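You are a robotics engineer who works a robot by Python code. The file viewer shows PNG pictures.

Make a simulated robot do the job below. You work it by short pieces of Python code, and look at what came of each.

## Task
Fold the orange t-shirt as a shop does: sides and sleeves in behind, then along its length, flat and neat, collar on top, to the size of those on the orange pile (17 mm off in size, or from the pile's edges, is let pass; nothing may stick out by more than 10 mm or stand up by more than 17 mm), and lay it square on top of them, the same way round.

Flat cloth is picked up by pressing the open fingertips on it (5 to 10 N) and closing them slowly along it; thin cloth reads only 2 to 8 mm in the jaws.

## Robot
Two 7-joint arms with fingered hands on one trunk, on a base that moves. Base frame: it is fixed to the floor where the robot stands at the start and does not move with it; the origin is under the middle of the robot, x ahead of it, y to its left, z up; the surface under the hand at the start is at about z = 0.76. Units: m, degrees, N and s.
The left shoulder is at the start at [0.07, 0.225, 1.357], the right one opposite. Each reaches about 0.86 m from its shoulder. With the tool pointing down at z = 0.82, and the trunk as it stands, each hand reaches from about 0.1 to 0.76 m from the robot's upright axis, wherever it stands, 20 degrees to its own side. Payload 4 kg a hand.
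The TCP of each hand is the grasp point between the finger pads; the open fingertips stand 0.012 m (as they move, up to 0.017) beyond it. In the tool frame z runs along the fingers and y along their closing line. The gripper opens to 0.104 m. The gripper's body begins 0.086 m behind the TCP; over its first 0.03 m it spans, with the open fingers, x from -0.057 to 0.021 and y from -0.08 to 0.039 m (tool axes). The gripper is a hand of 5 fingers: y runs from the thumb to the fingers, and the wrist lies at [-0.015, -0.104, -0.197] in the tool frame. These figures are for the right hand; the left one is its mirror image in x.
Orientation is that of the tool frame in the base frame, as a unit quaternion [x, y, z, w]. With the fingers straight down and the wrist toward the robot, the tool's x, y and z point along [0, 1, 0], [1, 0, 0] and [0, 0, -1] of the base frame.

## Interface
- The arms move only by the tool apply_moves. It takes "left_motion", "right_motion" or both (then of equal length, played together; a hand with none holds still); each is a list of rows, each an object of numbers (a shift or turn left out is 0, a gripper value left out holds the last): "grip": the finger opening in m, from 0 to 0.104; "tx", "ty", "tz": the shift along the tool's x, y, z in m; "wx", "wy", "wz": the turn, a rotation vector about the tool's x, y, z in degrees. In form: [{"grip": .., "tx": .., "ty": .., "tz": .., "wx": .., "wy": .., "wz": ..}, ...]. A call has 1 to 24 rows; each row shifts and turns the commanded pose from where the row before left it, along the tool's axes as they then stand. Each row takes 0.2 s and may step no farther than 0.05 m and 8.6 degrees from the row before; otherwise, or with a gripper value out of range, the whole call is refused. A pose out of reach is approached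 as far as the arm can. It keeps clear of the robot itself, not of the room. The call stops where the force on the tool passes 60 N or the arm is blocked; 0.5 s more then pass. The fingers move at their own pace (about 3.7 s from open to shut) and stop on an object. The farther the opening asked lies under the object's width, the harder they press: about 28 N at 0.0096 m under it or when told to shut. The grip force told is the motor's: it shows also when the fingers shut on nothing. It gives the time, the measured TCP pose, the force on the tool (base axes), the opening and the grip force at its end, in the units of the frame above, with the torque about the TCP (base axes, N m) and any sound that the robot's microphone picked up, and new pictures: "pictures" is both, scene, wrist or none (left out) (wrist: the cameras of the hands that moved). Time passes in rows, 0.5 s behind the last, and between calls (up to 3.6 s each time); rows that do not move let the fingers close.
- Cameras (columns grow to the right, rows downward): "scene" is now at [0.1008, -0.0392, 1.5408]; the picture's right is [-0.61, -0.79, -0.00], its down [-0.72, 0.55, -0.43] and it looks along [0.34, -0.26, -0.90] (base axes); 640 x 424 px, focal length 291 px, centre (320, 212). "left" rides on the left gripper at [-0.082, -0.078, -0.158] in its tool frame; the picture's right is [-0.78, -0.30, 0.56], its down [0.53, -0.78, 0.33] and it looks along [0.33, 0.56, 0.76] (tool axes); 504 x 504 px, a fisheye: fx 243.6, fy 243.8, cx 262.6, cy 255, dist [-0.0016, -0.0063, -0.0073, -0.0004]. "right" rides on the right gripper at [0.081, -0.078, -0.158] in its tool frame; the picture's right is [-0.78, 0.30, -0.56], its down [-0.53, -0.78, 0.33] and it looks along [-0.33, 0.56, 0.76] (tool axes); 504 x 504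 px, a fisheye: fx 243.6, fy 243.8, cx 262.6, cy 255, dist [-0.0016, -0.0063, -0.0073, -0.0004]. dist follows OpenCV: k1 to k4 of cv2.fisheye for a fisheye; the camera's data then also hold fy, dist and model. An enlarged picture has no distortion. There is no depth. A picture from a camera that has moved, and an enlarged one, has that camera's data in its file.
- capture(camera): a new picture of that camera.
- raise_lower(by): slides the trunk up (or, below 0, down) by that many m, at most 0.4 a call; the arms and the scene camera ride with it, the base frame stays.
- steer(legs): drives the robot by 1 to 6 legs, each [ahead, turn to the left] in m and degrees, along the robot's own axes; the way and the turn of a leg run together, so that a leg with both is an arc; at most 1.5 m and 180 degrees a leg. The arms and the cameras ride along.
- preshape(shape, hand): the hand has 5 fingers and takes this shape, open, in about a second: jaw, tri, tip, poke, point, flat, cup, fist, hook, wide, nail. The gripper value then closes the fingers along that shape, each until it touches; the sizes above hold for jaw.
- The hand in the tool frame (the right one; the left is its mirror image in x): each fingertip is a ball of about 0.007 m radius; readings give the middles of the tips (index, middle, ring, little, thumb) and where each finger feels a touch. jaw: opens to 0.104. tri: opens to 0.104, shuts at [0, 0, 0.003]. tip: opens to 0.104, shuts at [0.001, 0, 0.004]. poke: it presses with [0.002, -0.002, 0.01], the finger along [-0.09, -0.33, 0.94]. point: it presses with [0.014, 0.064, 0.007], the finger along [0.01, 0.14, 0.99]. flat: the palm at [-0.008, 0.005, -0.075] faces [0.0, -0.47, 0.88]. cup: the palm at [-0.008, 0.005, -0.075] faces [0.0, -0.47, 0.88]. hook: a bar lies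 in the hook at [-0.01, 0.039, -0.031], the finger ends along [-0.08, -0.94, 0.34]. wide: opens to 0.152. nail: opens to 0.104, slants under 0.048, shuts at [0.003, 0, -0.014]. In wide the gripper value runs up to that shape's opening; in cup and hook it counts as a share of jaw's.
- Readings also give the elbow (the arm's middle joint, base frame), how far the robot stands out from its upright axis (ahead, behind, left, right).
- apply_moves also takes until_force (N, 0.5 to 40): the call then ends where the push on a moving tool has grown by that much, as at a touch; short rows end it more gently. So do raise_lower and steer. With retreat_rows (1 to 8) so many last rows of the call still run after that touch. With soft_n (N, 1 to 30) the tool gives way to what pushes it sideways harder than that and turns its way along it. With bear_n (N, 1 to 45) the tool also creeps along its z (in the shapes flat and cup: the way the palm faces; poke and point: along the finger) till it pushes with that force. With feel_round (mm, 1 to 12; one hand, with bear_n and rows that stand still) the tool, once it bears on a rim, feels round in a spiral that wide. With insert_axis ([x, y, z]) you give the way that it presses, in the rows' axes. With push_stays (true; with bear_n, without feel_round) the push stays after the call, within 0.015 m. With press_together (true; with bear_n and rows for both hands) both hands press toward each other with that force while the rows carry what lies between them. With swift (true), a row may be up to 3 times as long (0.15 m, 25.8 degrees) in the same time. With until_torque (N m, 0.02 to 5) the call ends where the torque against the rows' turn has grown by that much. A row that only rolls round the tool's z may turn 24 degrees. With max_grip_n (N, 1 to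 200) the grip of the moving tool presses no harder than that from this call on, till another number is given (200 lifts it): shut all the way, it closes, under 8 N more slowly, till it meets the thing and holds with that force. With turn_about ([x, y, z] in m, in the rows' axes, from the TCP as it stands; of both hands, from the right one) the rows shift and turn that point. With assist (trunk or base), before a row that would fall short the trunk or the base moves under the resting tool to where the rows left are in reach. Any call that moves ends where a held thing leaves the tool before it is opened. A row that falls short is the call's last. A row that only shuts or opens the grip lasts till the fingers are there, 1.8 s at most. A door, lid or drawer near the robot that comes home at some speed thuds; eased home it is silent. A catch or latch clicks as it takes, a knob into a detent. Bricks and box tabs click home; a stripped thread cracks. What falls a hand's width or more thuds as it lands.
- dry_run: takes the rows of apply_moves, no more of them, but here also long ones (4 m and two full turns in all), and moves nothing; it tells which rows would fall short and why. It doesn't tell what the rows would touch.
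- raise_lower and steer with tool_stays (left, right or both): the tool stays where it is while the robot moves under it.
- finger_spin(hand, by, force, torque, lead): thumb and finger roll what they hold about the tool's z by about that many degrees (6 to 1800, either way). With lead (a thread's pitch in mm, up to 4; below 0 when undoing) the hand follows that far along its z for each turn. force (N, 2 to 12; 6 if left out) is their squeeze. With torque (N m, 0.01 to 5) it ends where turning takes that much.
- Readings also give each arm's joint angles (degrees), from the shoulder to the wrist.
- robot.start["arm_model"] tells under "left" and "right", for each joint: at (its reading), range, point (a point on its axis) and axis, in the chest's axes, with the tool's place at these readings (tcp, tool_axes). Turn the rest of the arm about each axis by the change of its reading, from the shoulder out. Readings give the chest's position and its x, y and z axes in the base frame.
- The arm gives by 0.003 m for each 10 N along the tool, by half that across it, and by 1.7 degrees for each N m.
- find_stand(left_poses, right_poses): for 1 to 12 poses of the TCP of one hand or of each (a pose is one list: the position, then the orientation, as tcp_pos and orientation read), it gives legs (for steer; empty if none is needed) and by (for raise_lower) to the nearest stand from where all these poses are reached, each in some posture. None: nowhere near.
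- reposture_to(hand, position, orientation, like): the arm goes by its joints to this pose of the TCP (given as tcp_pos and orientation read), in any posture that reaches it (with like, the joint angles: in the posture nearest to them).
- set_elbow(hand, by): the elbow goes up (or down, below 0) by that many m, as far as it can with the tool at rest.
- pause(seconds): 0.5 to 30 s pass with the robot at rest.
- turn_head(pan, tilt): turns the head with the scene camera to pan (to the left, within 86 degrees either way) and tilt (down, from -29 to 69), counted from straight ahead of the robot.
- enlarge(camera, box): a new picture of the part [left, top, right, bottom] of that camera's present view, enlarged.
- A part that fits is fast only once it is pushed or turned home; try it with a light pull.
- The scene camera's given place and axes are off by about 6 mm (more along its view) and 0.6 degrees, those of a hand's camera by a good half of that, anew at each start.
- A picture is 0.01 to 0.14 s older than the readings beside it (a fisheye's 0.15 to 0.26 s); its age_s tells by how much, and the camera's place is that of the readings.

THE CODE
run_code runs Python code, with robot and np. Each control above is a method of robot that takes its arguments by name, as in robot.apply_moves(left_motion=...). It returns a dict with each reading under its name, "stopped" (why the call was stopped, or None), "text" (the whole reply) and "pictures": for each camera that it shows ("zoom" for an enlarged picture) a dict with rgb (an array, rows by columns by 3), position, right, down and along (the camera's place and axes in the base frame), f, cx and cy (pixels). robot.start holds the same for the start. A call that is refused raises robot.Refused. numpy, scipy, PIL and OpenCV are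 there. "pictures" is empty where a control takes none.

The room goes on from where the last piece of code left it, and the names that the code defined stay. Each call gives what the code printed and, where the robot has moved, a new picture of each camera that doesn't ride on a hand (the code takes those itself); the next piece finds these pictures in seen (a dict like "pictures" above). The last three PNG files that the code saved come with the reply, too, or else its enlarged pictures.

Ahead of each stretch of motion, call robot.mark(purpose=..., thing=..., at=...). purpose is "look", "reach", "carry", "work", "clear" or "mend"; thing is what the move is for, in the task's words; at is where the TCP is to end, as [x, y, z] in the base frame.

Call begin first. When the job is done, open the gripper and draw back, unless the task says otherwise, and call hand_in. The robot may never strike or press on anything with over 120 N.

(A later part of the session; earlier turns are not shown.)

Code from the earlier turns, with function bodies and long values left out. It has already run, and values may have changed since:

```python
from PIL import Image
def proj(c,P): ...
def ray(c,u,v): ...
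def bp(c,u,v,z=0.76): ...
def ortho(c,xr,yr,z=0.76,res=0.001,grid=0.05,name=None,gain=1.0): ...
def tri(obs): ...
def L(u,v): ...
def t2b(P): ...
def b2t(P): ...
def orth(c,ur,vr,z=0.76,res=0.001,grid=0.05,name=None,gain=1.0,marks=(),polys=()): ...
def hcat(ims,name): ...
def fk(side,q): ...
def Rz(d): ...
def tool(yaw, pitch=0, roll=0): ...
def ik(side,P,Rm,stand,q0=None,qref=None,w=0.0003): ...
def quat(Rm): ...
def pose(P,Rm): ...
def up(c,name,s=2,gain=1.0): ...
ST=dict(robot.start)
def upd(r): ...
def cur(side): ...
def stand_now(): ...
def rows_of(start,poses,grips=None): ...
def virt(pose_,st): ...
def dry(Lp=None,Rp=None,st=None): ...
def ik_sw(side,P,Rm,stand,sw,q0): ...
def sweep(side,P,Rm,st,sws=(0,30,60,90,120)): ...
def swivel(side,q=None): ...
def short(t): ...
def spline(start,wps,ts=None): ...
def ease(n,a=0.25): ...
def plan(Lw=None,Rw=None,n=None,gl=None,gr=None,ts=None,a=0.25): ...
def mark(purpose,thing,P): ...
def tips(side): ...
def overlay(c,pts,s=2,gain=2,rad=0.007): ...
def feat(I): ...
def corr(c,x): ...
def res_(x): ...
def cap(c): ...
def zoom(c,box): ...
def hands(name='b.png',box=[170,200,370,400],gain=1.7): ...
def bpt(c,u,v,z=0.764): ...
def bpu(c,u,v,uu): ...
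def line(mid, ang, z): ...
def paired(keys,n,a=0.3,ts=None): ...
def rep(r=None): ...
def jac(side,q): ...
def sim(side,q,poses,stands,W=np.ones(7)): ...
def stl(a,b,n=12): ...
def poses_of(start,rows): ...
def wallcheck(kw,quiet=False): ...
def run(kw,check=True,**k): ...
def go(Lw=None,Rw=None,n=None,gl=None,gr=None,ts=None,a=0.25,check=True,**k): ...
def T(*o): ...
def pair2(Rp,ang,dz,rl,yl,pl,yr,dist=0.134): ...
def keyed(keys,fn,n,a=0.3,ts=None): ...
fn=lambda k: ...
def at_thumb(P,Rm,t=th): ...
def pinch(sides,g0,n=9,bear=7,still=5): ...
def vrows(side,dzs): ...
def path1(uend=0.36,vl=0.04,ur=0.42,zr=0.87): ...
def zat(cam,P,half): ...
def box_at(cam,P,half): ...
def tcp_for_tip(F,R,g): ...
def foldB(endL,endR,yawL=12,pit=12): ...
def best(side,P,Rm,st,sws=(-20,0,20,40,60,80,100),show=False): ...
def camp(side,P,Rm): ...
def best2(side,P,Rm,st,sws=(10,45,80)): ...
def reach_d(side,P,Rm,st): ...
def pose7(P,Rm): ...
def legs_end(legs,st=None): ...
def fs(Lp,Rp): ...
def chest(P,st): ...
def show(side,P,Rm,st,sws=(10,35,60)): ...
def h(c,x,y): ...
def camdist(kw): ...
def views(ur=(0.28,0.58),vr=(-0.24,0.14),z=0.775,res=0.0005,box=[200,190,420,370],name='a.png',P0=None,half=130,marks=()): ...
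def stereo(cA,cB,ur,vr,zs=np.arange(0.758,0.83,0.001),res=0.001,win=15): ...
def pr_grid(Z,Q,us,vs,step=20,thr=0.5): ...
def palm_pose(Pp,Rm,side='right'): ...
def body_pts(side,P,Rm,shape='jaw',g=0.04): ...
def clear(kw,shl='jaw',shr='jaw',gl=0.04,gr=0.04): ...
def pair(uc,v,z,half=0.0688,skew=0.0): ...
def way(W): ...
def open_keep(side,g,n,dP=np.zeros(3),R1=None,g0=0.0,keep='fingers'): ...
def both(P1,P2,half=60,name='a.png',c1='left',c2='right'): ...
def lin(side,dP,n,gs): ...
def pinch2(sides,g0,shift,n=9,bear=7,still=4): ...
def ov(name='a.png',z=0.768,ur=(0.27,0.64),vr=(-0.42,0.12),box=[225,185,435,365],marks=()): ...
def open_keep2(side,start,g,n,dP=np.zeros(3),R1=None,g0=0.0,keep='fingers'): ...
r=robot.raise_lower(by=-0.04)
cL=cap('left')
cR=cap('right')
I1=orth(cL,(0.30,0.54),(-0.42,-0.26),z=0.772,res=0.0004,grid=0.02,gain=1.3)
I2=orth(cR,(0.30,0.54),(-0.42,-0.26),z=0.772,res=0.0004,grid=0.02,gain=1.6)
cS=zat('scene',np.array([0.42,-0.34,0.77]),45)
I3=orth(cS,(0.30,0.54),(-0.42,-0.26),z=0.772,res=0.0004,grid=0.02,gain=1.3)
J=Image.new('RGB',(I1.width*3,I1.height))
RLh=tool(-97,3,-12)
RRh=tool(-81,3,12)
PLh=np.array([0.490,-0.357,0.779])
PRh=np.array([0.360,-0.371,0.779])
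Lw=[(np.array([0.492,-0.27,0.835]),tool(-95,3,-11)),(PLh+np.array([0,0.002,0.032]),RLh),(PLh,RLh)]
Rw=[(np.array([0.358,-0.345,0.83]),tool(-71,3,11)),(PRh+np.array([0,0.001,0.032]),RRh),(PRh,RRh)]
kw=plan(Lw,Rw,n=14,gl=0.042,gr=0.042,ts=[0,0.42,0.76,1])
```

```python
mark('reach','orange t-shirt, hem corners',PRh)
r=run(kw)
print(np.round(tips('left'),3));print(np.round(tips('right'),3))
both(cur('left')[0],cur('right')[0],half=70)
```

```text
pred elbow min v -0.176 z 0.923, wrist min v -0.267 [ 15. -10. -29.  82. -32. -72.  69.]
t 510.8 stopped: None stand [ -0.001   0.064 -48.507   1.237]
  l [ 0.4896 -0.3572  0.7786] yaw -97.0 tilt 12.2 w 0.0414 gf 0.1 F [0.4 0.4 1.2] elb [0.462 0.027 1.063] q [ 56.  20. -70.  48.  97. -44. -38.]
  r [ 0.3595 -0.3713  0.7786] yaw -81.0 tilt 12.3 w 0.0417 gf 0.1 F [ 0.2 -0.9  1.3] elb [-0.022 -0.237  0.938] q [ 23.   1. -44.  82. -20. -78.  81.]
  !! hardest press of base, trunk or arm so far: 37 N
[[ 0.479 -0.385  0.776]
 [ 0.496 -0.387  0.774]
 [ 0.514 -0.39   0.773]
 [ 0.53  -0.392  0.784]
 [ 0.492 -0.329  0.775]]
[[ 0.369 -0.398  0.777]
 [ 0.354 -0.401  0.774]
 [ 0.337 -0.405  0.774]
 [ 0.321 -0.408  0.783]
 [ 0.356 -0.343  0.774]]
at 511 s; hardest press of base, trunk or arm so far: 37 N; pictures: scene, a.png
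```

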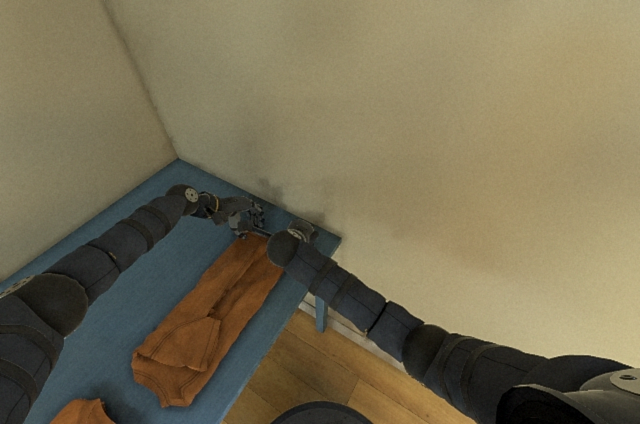

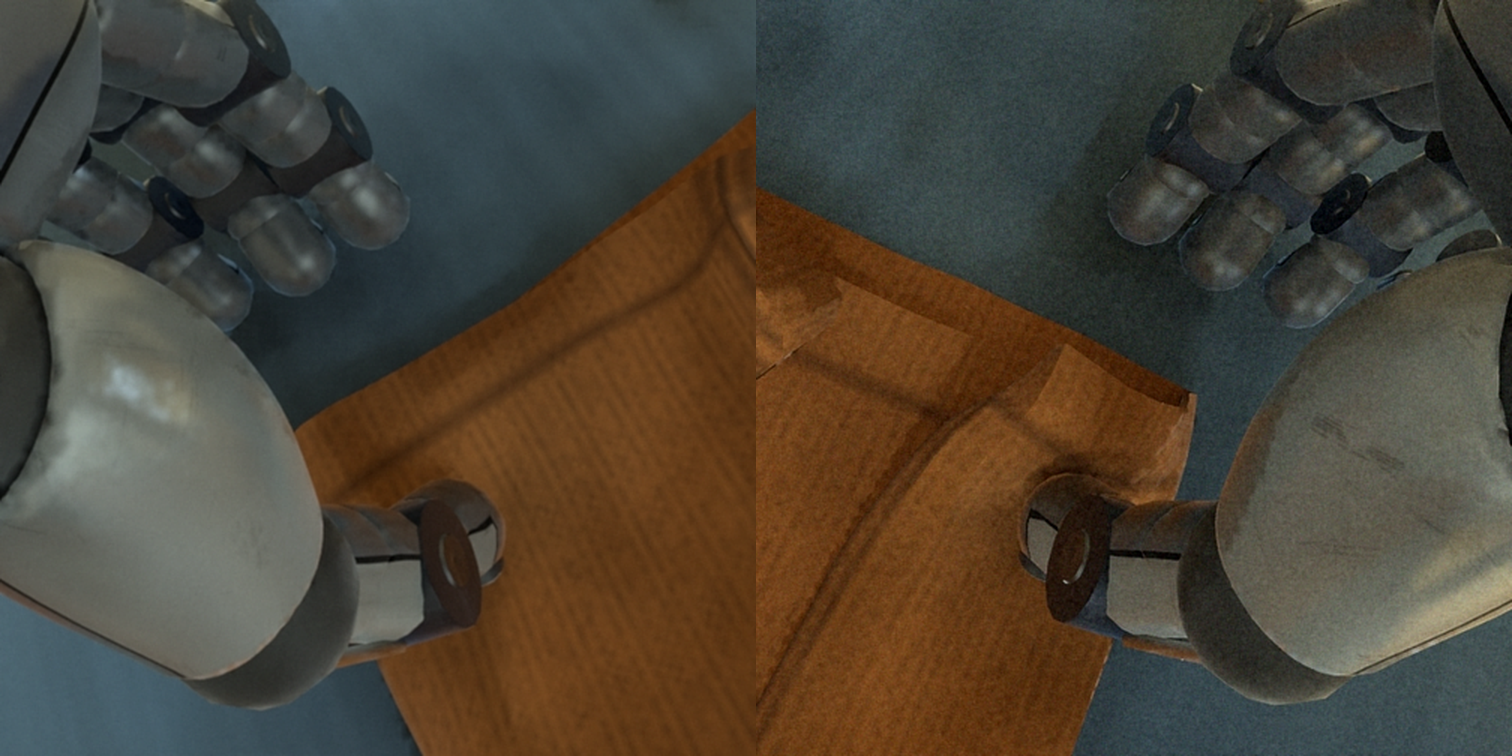

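```python
mark('work','orange t-shirt, hem corners',PRh)
pinch(['left','right'],0.042)
both(cur('left')[0],cur('right')[0],half=60)
```

```text
t 516.1 stopped: None stand [ -0.002   0.064 -48.515   1.237]
  l [ 0.4869 -0.3596  0.7746] yaw -97.2 tilt 12.2 w 0.0025 gf 27.8 F [ 0.5 -3.   7.3] elb [0.458 0.024 1.06 ] q [ 55.  20. -70.  46.  97. -43. -40.]
  r [ 0.3604 -0.3722  0.7736] yaw -80.9 tilt 12.4 w 0.0042 gf 27.5 F [-0.1 -1.7  6.7] elb [-0.02  -0.236  0.938] q [ 23.   0. -44.  81. -21. -77.  82.]
  !! hardest press of base, trunk or arm so far: 37 N
   left [[-0.0061, 0.0081, 0.0041], [0.0107, 0.0073, 0.0021], [0.0283, 0.0045, 0.0016], [0.0429, 0.0061, -0.0129], [0.0011, 0.0053, -0.0032]]
   right [[0.0112, 0.0084, 0.003], [-0.0111, 0.0072, 0.0025], [-0.0287, 0.0059, 0.0], [-0.0434, 0.0077, -0.0124], [0.0, 0.0054, -0.0027]]
at 516 s; hardest press of base, trunk or arm so far: 37 N; pictures: scene, a.png
```

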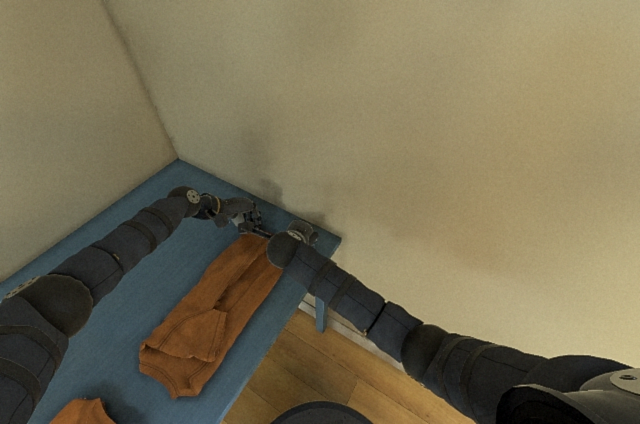

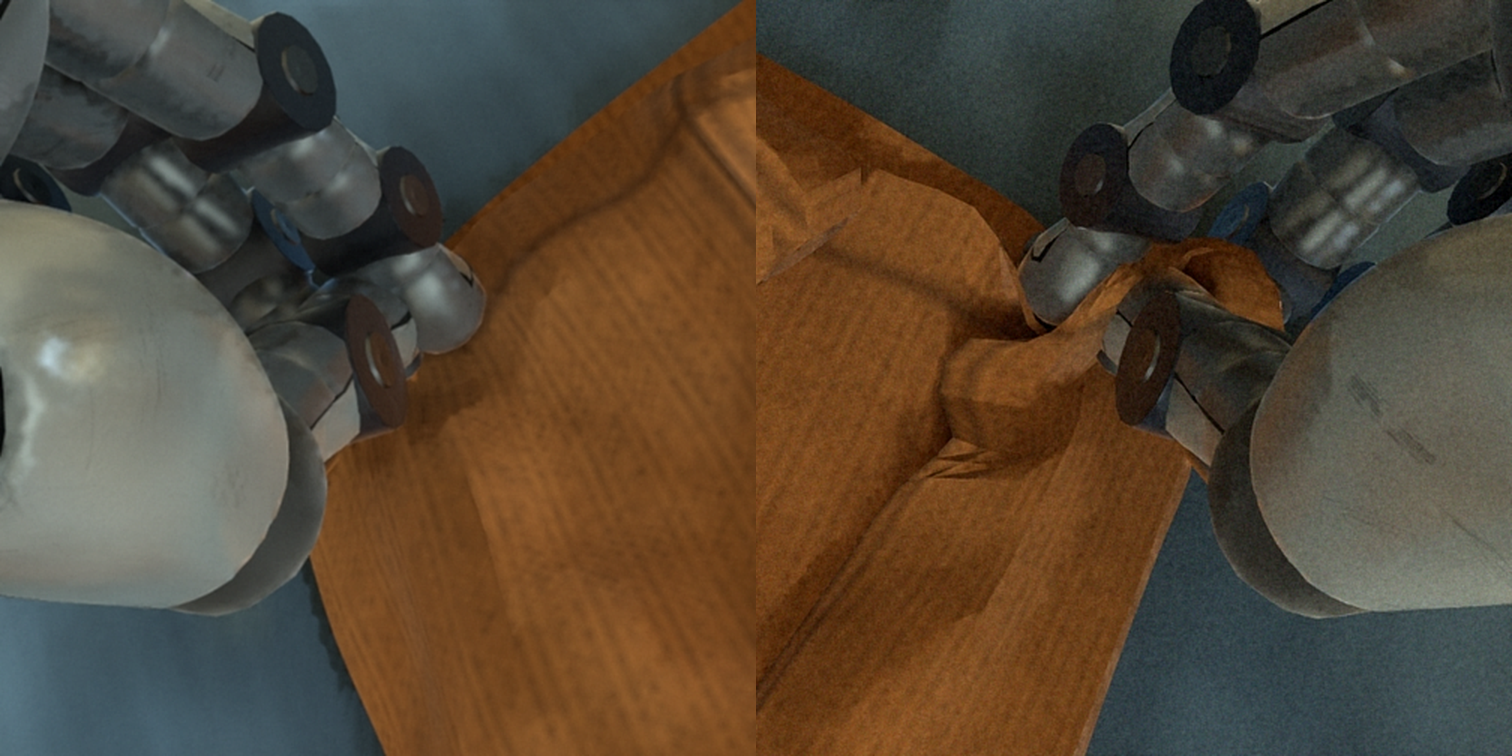

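```python
mark('work','orange t-shirt, length fold',cur('right')[0]+np.array([0,0,0.03]))
r=robot.raise_lower(by=0.03);rep(r)
print(ST['left_fingertips'],ST['right_fingertips'])
both(cur('left')[0],cur('right')[0],half=70)
both(cur('right')[0],cur('left')[0],half=60,name='b.png')
```

```text
t 517.3 stopped: None stand [  0.      0.063 -48.502   1.266]
  l [ 0.4882 -0.3576  0.7988] yaw -97.0 tilt 12.5 w 0.0003 gf 12.7 F [1.2 0.6 0.5] elb [0.457 0.024 1.088] q [ 55.  19. -70.  46.  97. -43. -40.]
  r [ 0.3611 -0.3715  0.7996] yaw -81.0 tilt 12.3 w 0.002 gf 12.5 F [ 0.9  0.  -0.1] elb [-0.02  -0.235  0.967] q [ 23.   0. -44.  80. -21. -77.  82.]
  !! hardest press of base, trunk or arm so far: 37 N
[[-0.0066, 0.0056, 0.0044], [0.0122, 0.0087, 0.004], [0.0277, 0.0032, 0.0006], [0.0427, 0.0041, -0.0134], [0.0002, 0.0047, -0.0022]] [[0.006, 0.011, 0.0043], [-0.012, 0.0075, 0.003], [-0.0284, 0.0041, -0.0006], [-0.0422, 0.0052, -0.0122], [0.0006, 0.0037, -0.0023]]
at 517 s; hardest press of base, trunk or arm so far: 37 N; pictures: scene, a.png, b.png
```

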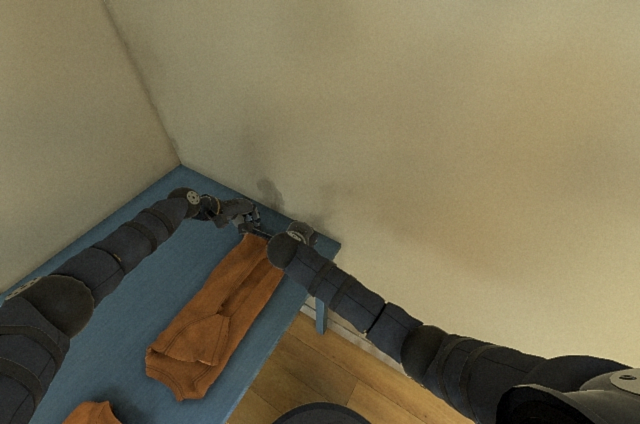

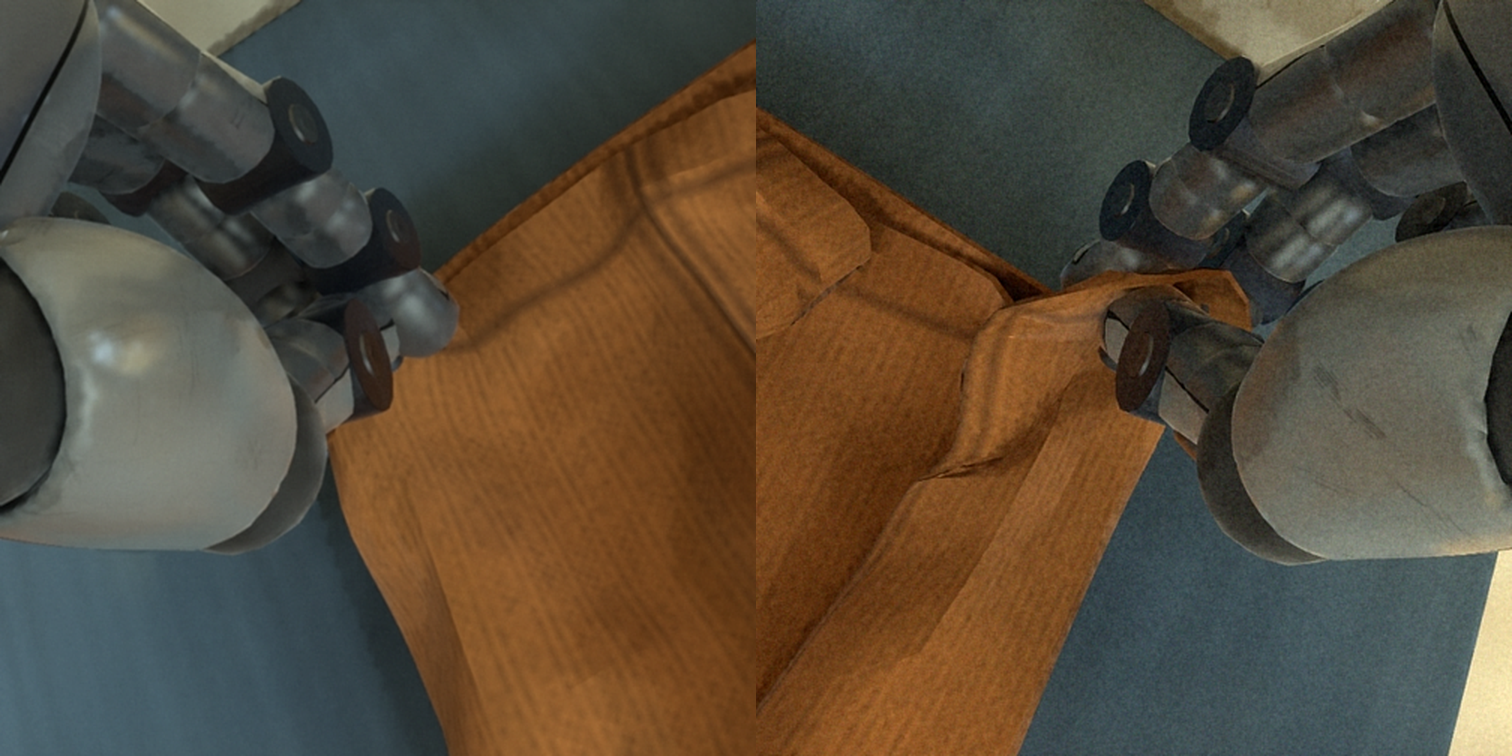

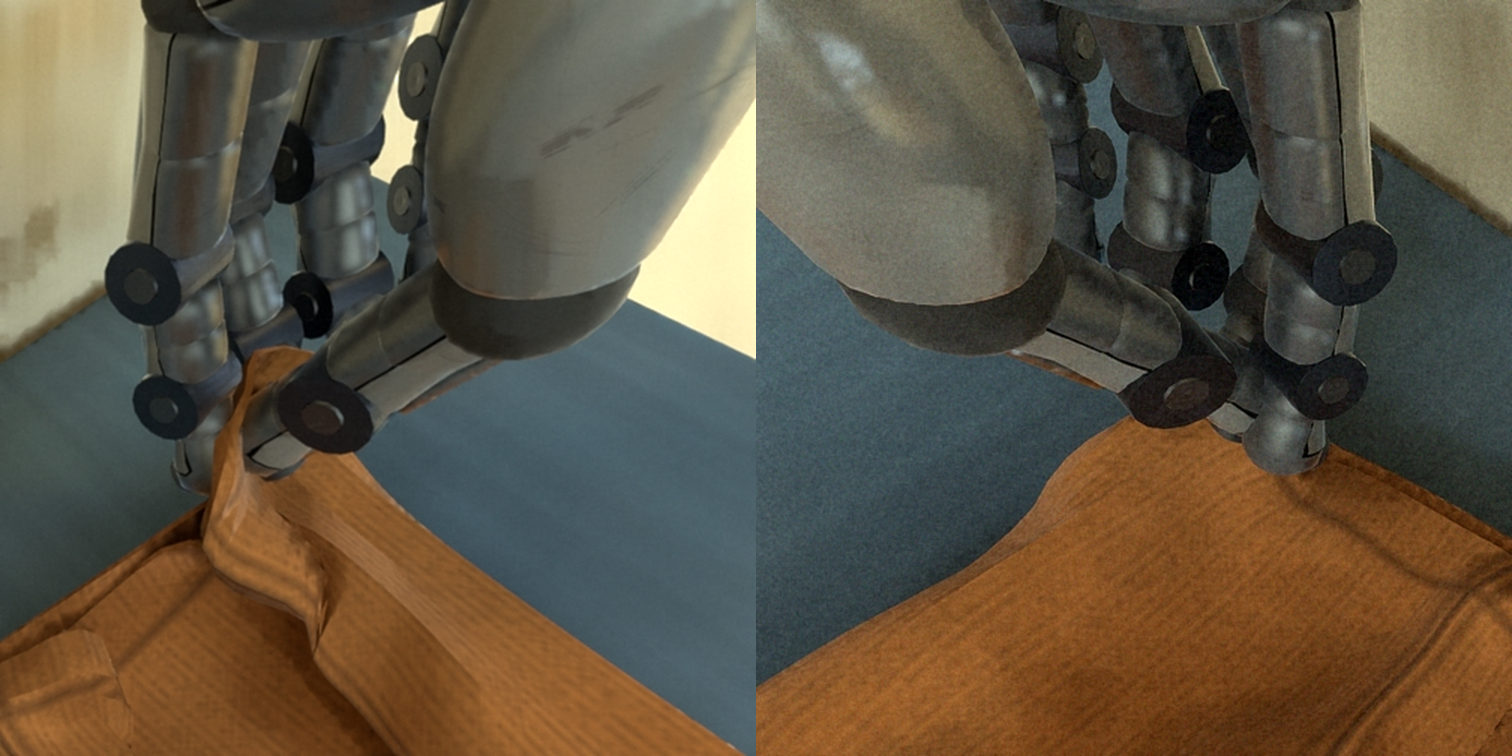

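```python
P0=np.array([0.47,-0.33,0.785])
cL=zat('left',P0,90);cR=zat('right',P0,90)
Z,Q,us,vs=stereo(cL,cR,(0.33,0.53),(-0.39,-0.23));pr_grid(Z,Q,us,vs,step=10)
cS=zat('scene',np.array([0.47,-0.33,0.785]),25);up(cS,'a.png',2,1.3)
both(cur('left')[0],cur('left')[0],half=30,name='b.png')
cS=zoom('scene',[120,300,280,420]);orth(cS,(0.28,0.54),(-0.2,0.10),z=0.772,res=0.0004,grid=0.02,gain=1.25,name='c.png')
```

```text
u\v -0.24 -0.25 -0.26 -0.27 -0.28 -0.29 -0.30 -0.31 -0.32 -0.33 -0.34 -0.35 -0.36 -0.37 -0.38 -0.39
 0.525    49    64    61    58    57    56    12    10     6     6     .     .     .     .    42    35
 0.515    62    69    67    64    61    13    13    11     9     9    22     .     .     .     .     .
 0.505    69    69    69    69    66    14    14    13    10    10    18     .     .     .     .     .
 0.495     .     .     .     .    69    18    18    16     .     .    22     .     .     .     .     .
 0.485     .     .     .     .    18    21    21    20    19    20    54    50    51    52    67    59
 0.475     .     .     .     .    21    21    20    21    17     .    55    15    15    60    69     .
 0.465     .     .     .    23    23    23    18    11    11    10     9    22    17     2    -2    -2
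 0.455     .     .     .    23    23    21    19    18    18    12     9    27    15    11     6     1
 0.445     .     .     .    16    20    21    21    21    20    18    16    15    68    19    16    16
 0.435     .     .     .     .    18    20    20    20    20    19    18    17    17    19    47    45
 0.425     .     .     .     .     .    19    19    17    11     9    13    15    17    54    50    46
 0.415     .     .     .     .     .     .     .    14    11    10    11    12    12    58    53    49
 0.405     .     .     .     .     .     .     .     .     2     .     9    69    67    62    57    53
 0.395     .     .     .     .     .     .     .     .     .     0     .     .    69    66    61    57
 0.385     .     .     .     .     .     .     .     .     .     .     .     .    69    69    59     .
 0.375     .     .     .     .     .     .     .     .     .     .     .     .    69     .     .     .
 0.365     .     .     .     .     .     .     .     .     .     .     .     .     .     .     .     .
 0.355     .     .     .     .     .     .     .     .     .     .     .     .     .     .     .     .
 0.345     .     .     .     .     .     .     .     .     .     .     .     .     .     .     .     .
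 0.335     .     .     .     .     .     .     .     .     .     .     .     .     .     .     .     .
at 517 s; hardest press of base, trunk or arm so far: 37 N; pictures: a.png, b.png, c.png
```

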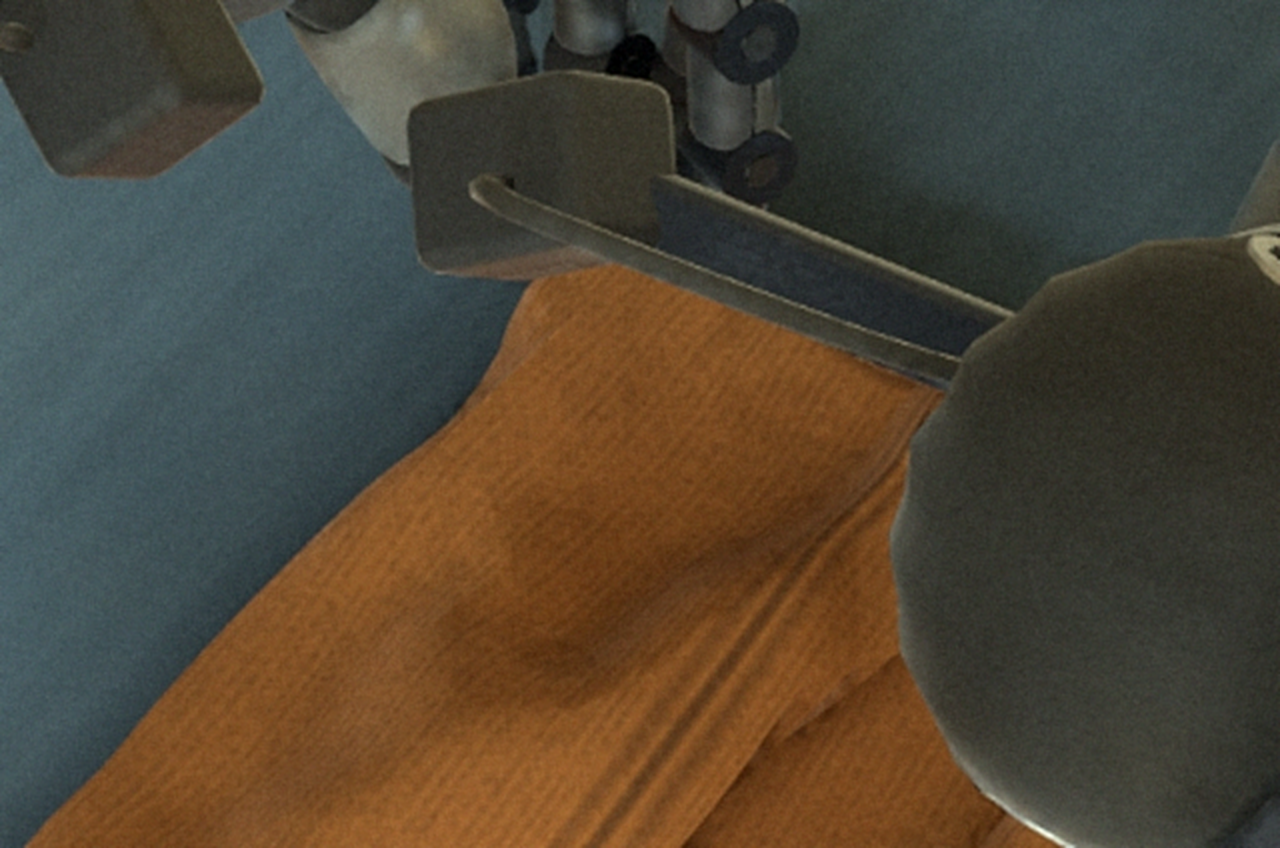

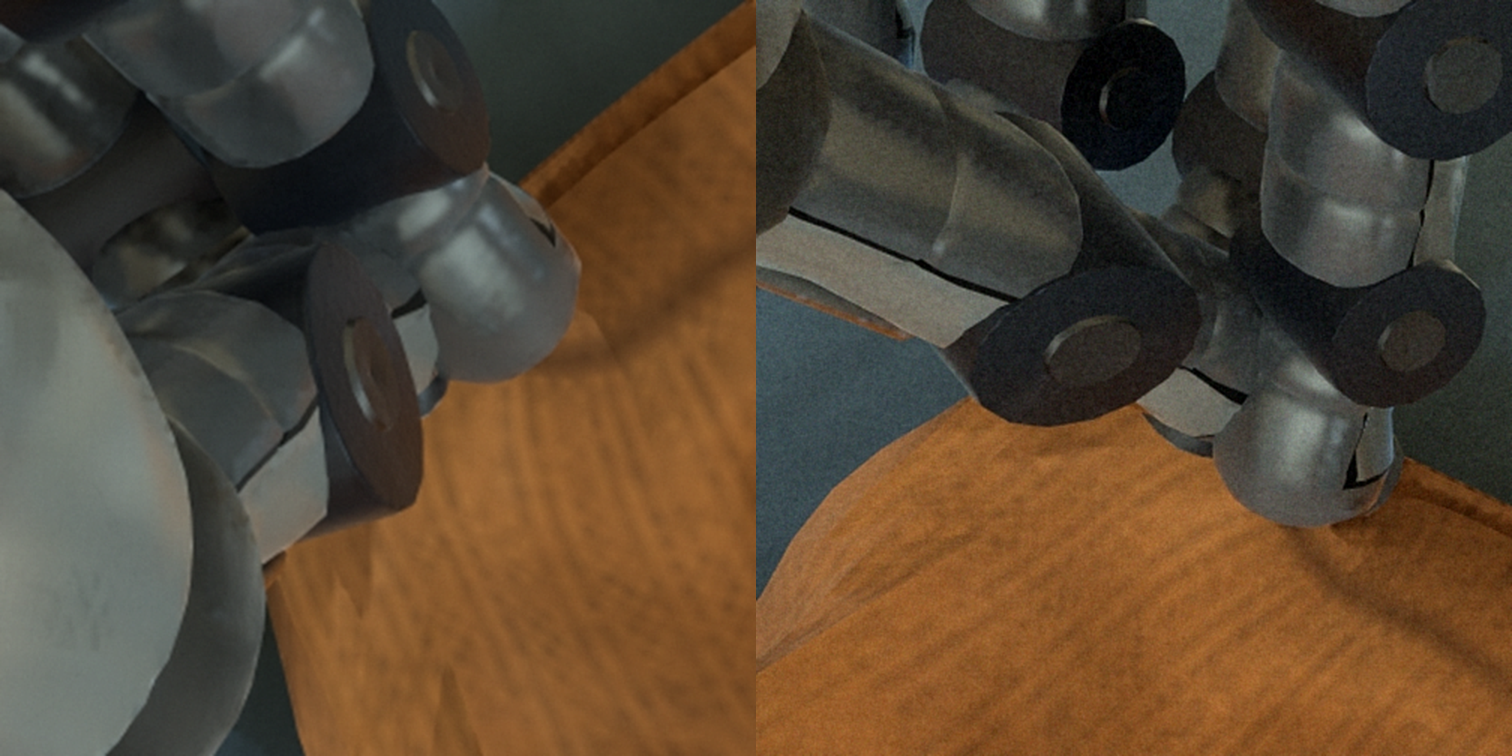

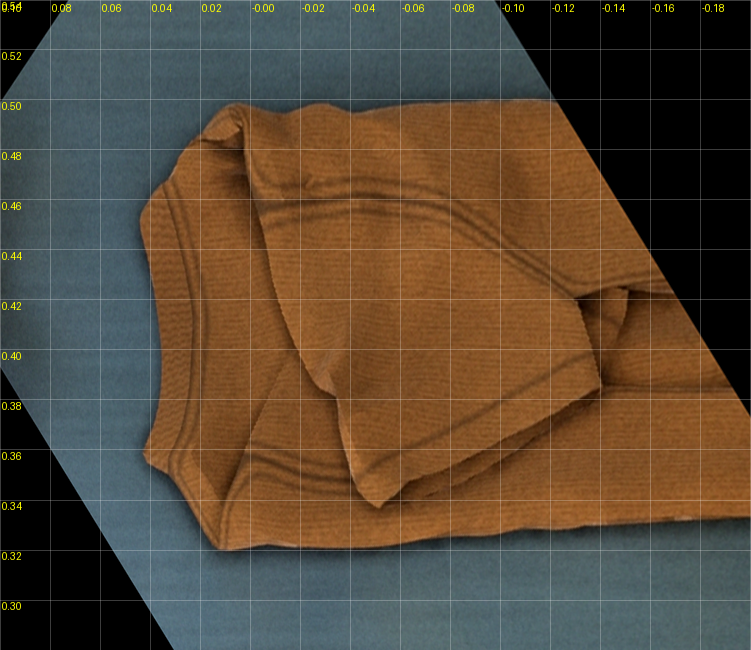

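```python
RLh=tool(-97,-1,-10);PLh=np.array([0.492,-0.370,0.779])
mark('mend','orange t-shirt, far hem corner',PLh)
kw=plan([(PLh+np.array([0,0,0.019]),RLh)],None,n=8,gl=0.046)
print(clear(kw));r=run(kw)
print(np.round(tips('left'),3))
cL=zat('left',np.array([0.48,-0.365,0.775]),70);cR=zat('right',np.array([0.48,-0.365,0.775]),70)
I1=orth(cL,(0.40,0.54),(-0.42,-0.30),z=0.772,res=0.0002,grid=0.01,gain=1.3);I2=orth(cR,(0.40,0.54),(-0.42,-0.30),z=0.772,res=0.0002,grid=0.01,gain=1.6)
J=Image.new('RGB',(I1.width*2,I1.height));[J.paste(x,(i*I1.width,0)) for i,x in enumerate((I1,I2))];J.save('a.png')
both(np.array([0.48,-0.365,0.775]),np.array([0.48,-0.365,0.775]),half=70,name='b.png')
```

```text
[0.011 0.01  0.008 0.007 0.007 0.006 0.006 0.006]
t 519.1 stopped: None stand [ -0.001   0.063 -48.507   1.266]
  l [ 0.4916 -0.3697  0.7984] yaw -97.0 tilt 9.9 w 0.0445 gf 0.0 F [1.6 1.7 1.5] elb [ 0.448 -0.002  1.097] q [ 58.  15. -72.  40.  94. -45. -38.]
  r [ 0.361  -0.3714  0.8   ] yaw -81.1 tilt 12.3 w 0.0022 gf 13.0 F [ 1.1 -0.3  0.7] elb [-0.02  -0.235  0.967] q [ 23.   0. -44.  80. -21. -77.  82.]
  !! hardest press of base, trunk or arm so far: 37 N
[[ 0.481 -0.399  0.795]
 [ 0.498 -0.401  0.793]
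 [ 0.514 -0.403  0.792]
 [ 0.532 -0.407  0.803]
 [ 0.494 -0.339  0.795]]
at 519 s; hardest press of base, trunk or arm so far: 37 N; pictures: scene, a.png, b.png
```

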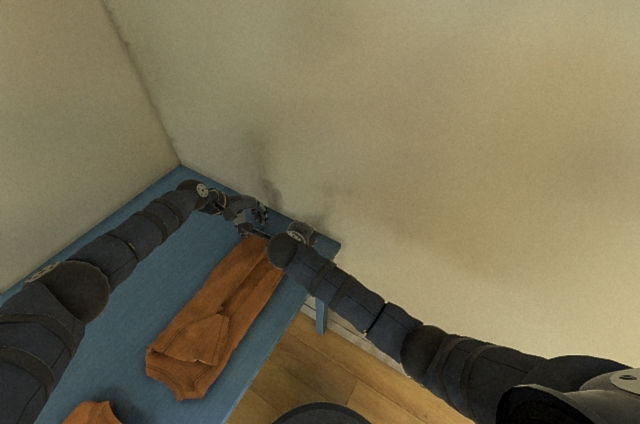

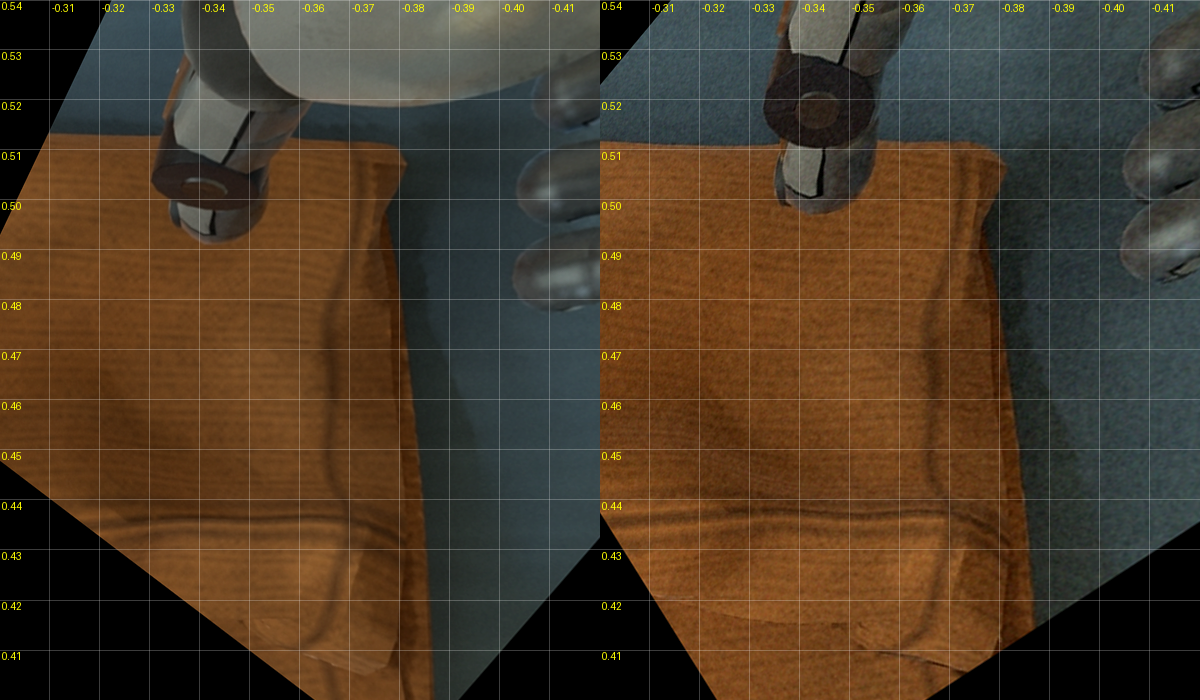

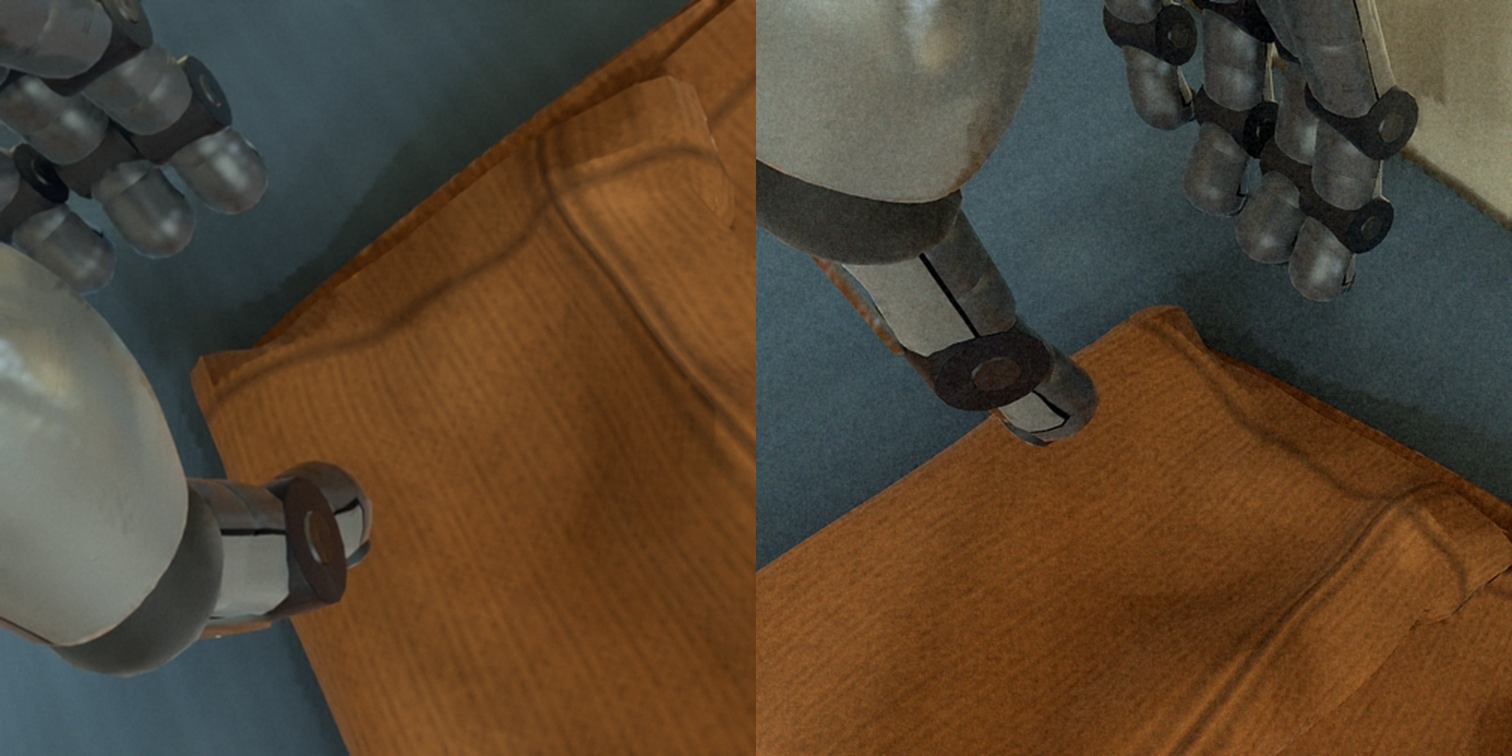

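```python
RLh=tool(-97,-2.5,-9);PLh=np.array([0.4935,-0.374,0.778])
kw=plan([(PLh,RLh)],None,n=4,gl=0.046)
print(clear(kw),reach_d('left',PLh-np.array([0,0,0.005]),RLh,stand_now()))
kw2=plan([(PLh-np.array([0,0,0.008]),RLh)],None,n=4,gl=0.046);print(robot.dry_run(**kw2)['text'][:300])
```

```text
[0.005 0.006 0.008 0.009] 0.6316626234031744
every row is in reach
left fingertips at the last pose, as now bent (base frame): [[0.317, -0.543, 0.766], [0.332, -0.551, 0.763], [0.347, -0.558, 0.764], [0.361, -0.568, 0.774], [0.35, -0.492, 0.769]]
at 519 s; hardest press of base, trunk or arm so far: 37 N; pictures: scene
```

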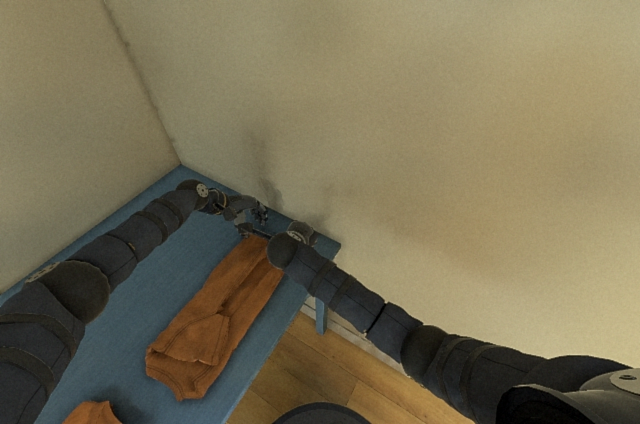

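```python
r=run(kw)
print(np.round(tips('left'),3))
pinch2(['left'],0.046,{'left':-0.012},n=10,bear=8,still=6)
print(np.round(tips('left'),3))
both(cur('left')[0],cur('left')[0],half=55)
```

```text
t 520.2 stopped: None stand [ -0.001   0.064 -48.507   1.266]
  l [ 0.4928 -0.3745  0.7781] yaw -97.0 tilt 9.3 w 0.0445 gf 0.1 F [2.3 0.9 2. ] elb [ 0.427 -0.026  1.096] q [ 58.  10. -71.  30.  95. -45. -44.]
  r [ 0.3608 -0.3713  0.8   ] yaw -81.1 tilt 12.3 w 0.0022 gf 12.7 F [-0.4  0.1  0.5] elb [-0.02  -0.235  0.967] q [ 23.   0. -44.  80. -21. -77.  82.]
  !! hardest press of base, trunk or arm so far: 37 N
[[ 0.483 -0.403  0.774]
 [ 0.499 -0.406  0.771]
 [ 0.516 -0.407  0.772]
 [ 0.533 -0.413  0.782]
 [ 0.496 -0.344  0.776]]
t 524.3 stopped: None stand [ -0.001   0.064 -48.507   1.266]
  l [ 0.4922 -0.3647  0.7724] yaw -97.1 tilt 9.0 w 0.0042 gf 28.1 F [ 0.3 -1.1  8.4] elb [ 0.434 -0.013  1.09 ] q [ 56.  12. -71.  34.  94. -44. -42.]
  r [ 0.3604 -0.3711  0.8004] yaw -81.1 tilt 12.3 w 0.0022 gf 12.8 F [ 0.2 -0.5 -0.1] elb [-0.02  -0.235  0.967] q [ 23.   0. -44.  80. -21. -77.  82.]
  !! hardest press of base, trunk or arm so far: 37 N
   left [[-0.0098, 0.0116, 0.0033], [0.0123, 0.0067, 0.0017], [0.0278, 0.0062, -0.0001], [0.0427, 0.0079, -0.0121], [-0.0027, 0.0034, -0.0016]]
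[[ 0.481 -0.375  0.77 ]
 [ 0.503 -0.373  0.769]
 [ 0.519 -0.374  0.768]
 [ 0.535 -0.378  0.778]
 [ 0.489 -0.368  0.774]]
at 524 s; hardest press of base, trunk or arm so far: 37 N; pictures: scene, a.png
```

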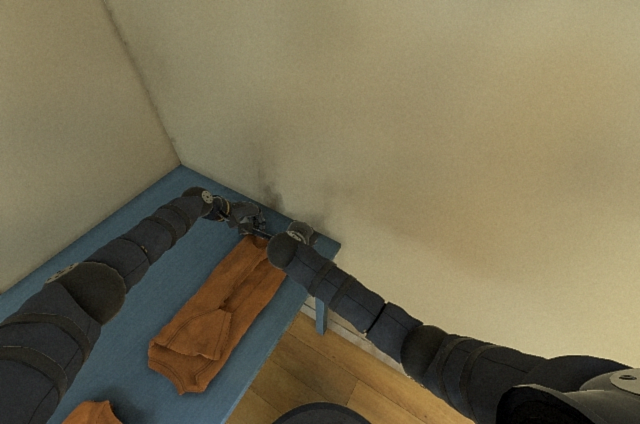

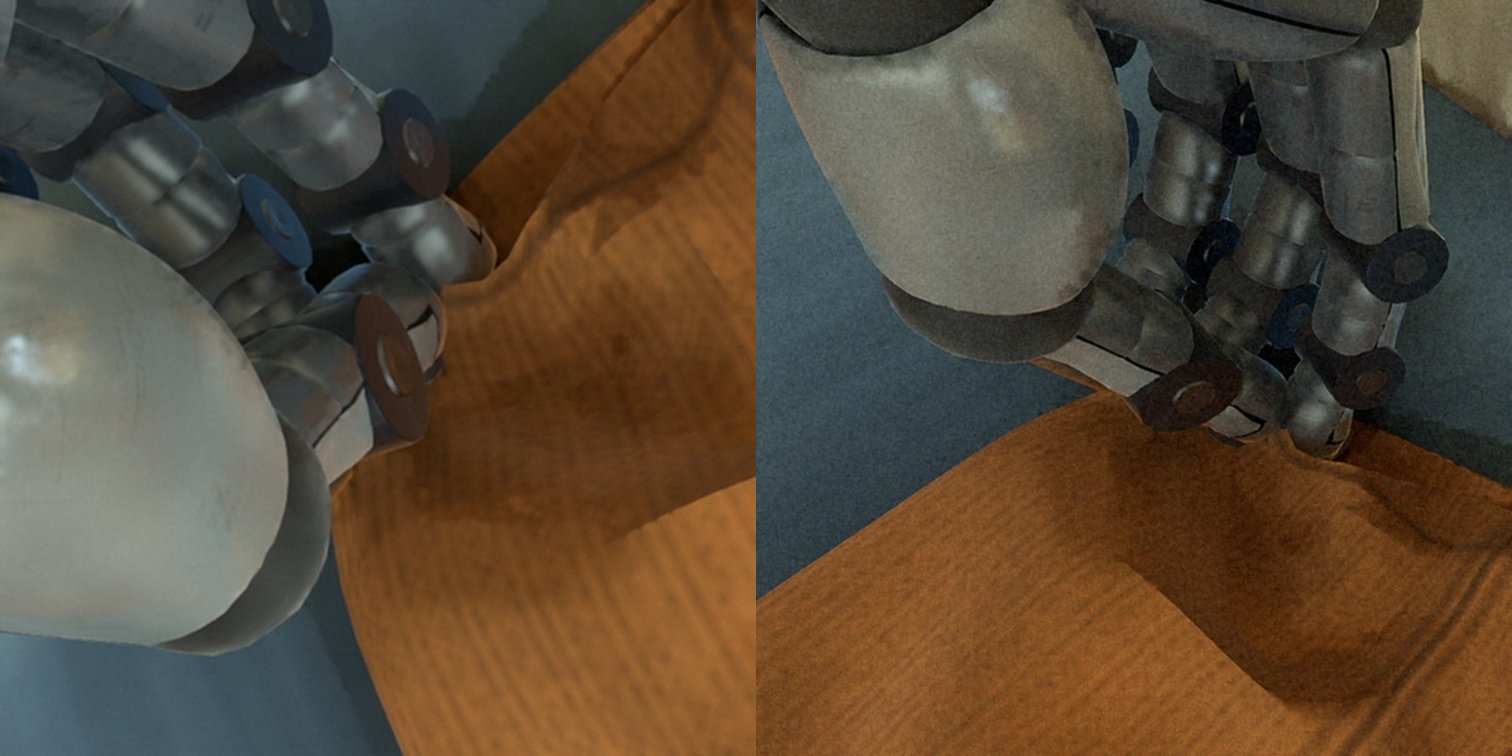

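```python
PL,RL=cur('left')
kw=plan([(np.array([0.494,-0.364,0.802]),tool(-97,0,-11))],None,n=5)
print(clear(kw));r=run(kw)
print(ST['left_fingertips'],ST.get('left_touch'))
both(cur('left')[0],cur('left')[0],half=55)
P0=np.array([0.47,-0.33,0.785])
cL=zat('left',P0,90);cR=zat('right',P0,90)
Z,Q,us,vs=stereo(cL,cR,(0.40,0.53),(-0.39,-0.25));pr_grid(Z,Q,us,vs,step=10)
```

```text
[0.007 0.007 0.008 0.01  0.012]
t 525.8 stopped: None stand [ -0.      0.064 -48.507   1.266]
  l [ 0.495  -0.3606  0.7972] yaw -97.1 tilt 11.3 w 0.0017 gf 12.4 F [1.2 0.4 0.1] elb [0.45  0.005 1.094] q [ 56.  16. -69.  40.  94. -47. -40.]
  r [ 0.3609 -0.3713  0.8   ] yaw -81.1 tilt 12.3 w 0.0022 gf 12.4 F [-0.1 -0.6  0.5] elb [-0.02  -0.235  0.967] q [ 23.   0. -44.  80. -21. -77.  82.]
  !! hardest press of base, trunk or arm so far: 37 N
[[-0.0072, 0.0121, 0.0053], [0.0114, 0.0082, 0.0029], [0.0268, 0.004, -0.0007], [0.0422, 0.0061, -0.0125], [-0.001, 0.0054, -0.0022]] [None, None, [0.0305, 0.0039, 0.0074], None, None]
   u\v -0.26 -0.27 -0.28 -0.29 -0.30 -0.31 -0.32 -0.33 -0.34 -0.35 -0.36 -0.37 -0.38 -0.39
 0.525    65    61    59    58    23    27    27    34     .     .     .     .     .     .
 0.515    69    68    64    23    25    28    30    32    35     .     .     .     .     .
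 0.505     .     .    22    23    25    28    30    32    36     .     .     .     .     .
 0.495     .     .    20    24    26    28    32    34    36    63     .     .    53    61
 0.485     .    10    21    23    25    29    31    36    33    20    13    38    37    64
 0.475    22    25    24    26    28    31    34    30    33    28    17    34    35    67
 0.465    25    28    26    28    28    31    31     9     3    51    39    37    32    27
 0.455    28    27    27    26    24    23    25    11     7    53    29    35    35    41
 0.445     .    15    17    21    23    23    24    28    22    29    28    36    39    31
 0.435     .     .    16    20    22    22    22    23    21    18    16    44    42    40
 0.425     .     .     .    18    21    21    22    22    20    18    15    50    45    41
 0.415     .     .     .     .    17    17    15    13    13    14    15    55    50    43
 0.405     .     .     .     .     .     .     .    10    13    14    66    60    55    49
at 526 s; hardest press of base, trunk or arm so far: 37 N; pictures: scene, a.png
```

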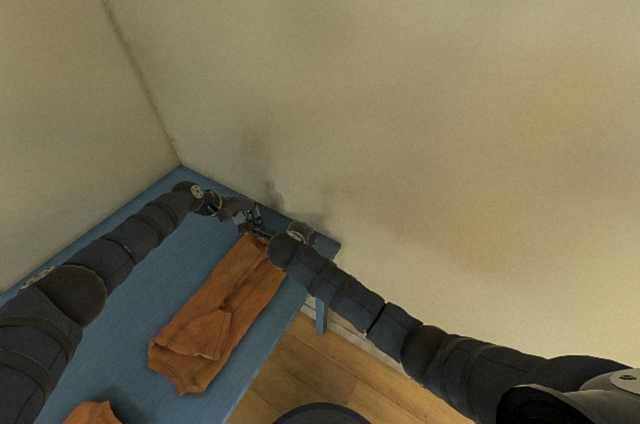

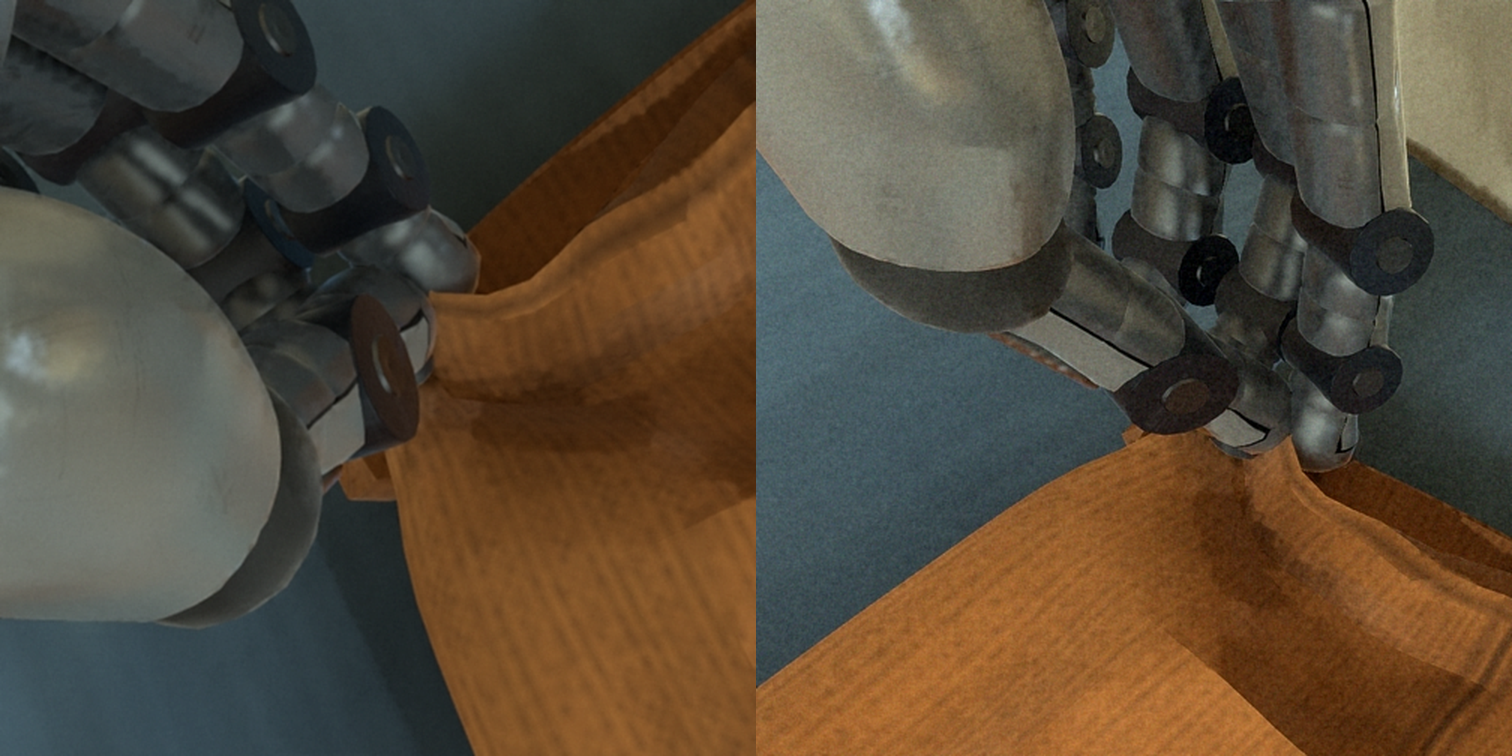

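```python
cS=zoom('scene',[120,280,300,424]);orth(cS,(0.28,0.54),(-0.24,0.08),z=0.772,res=0.0004,grid=0.02,gain=1.25,name='a.png')
both(cur('right')[0],cur('right')[0],half=55,name='b.png')
```

```text
at 526 s; hardest press of base, trunk or arm so far: 37 N; pictures: a.png, b.png
```

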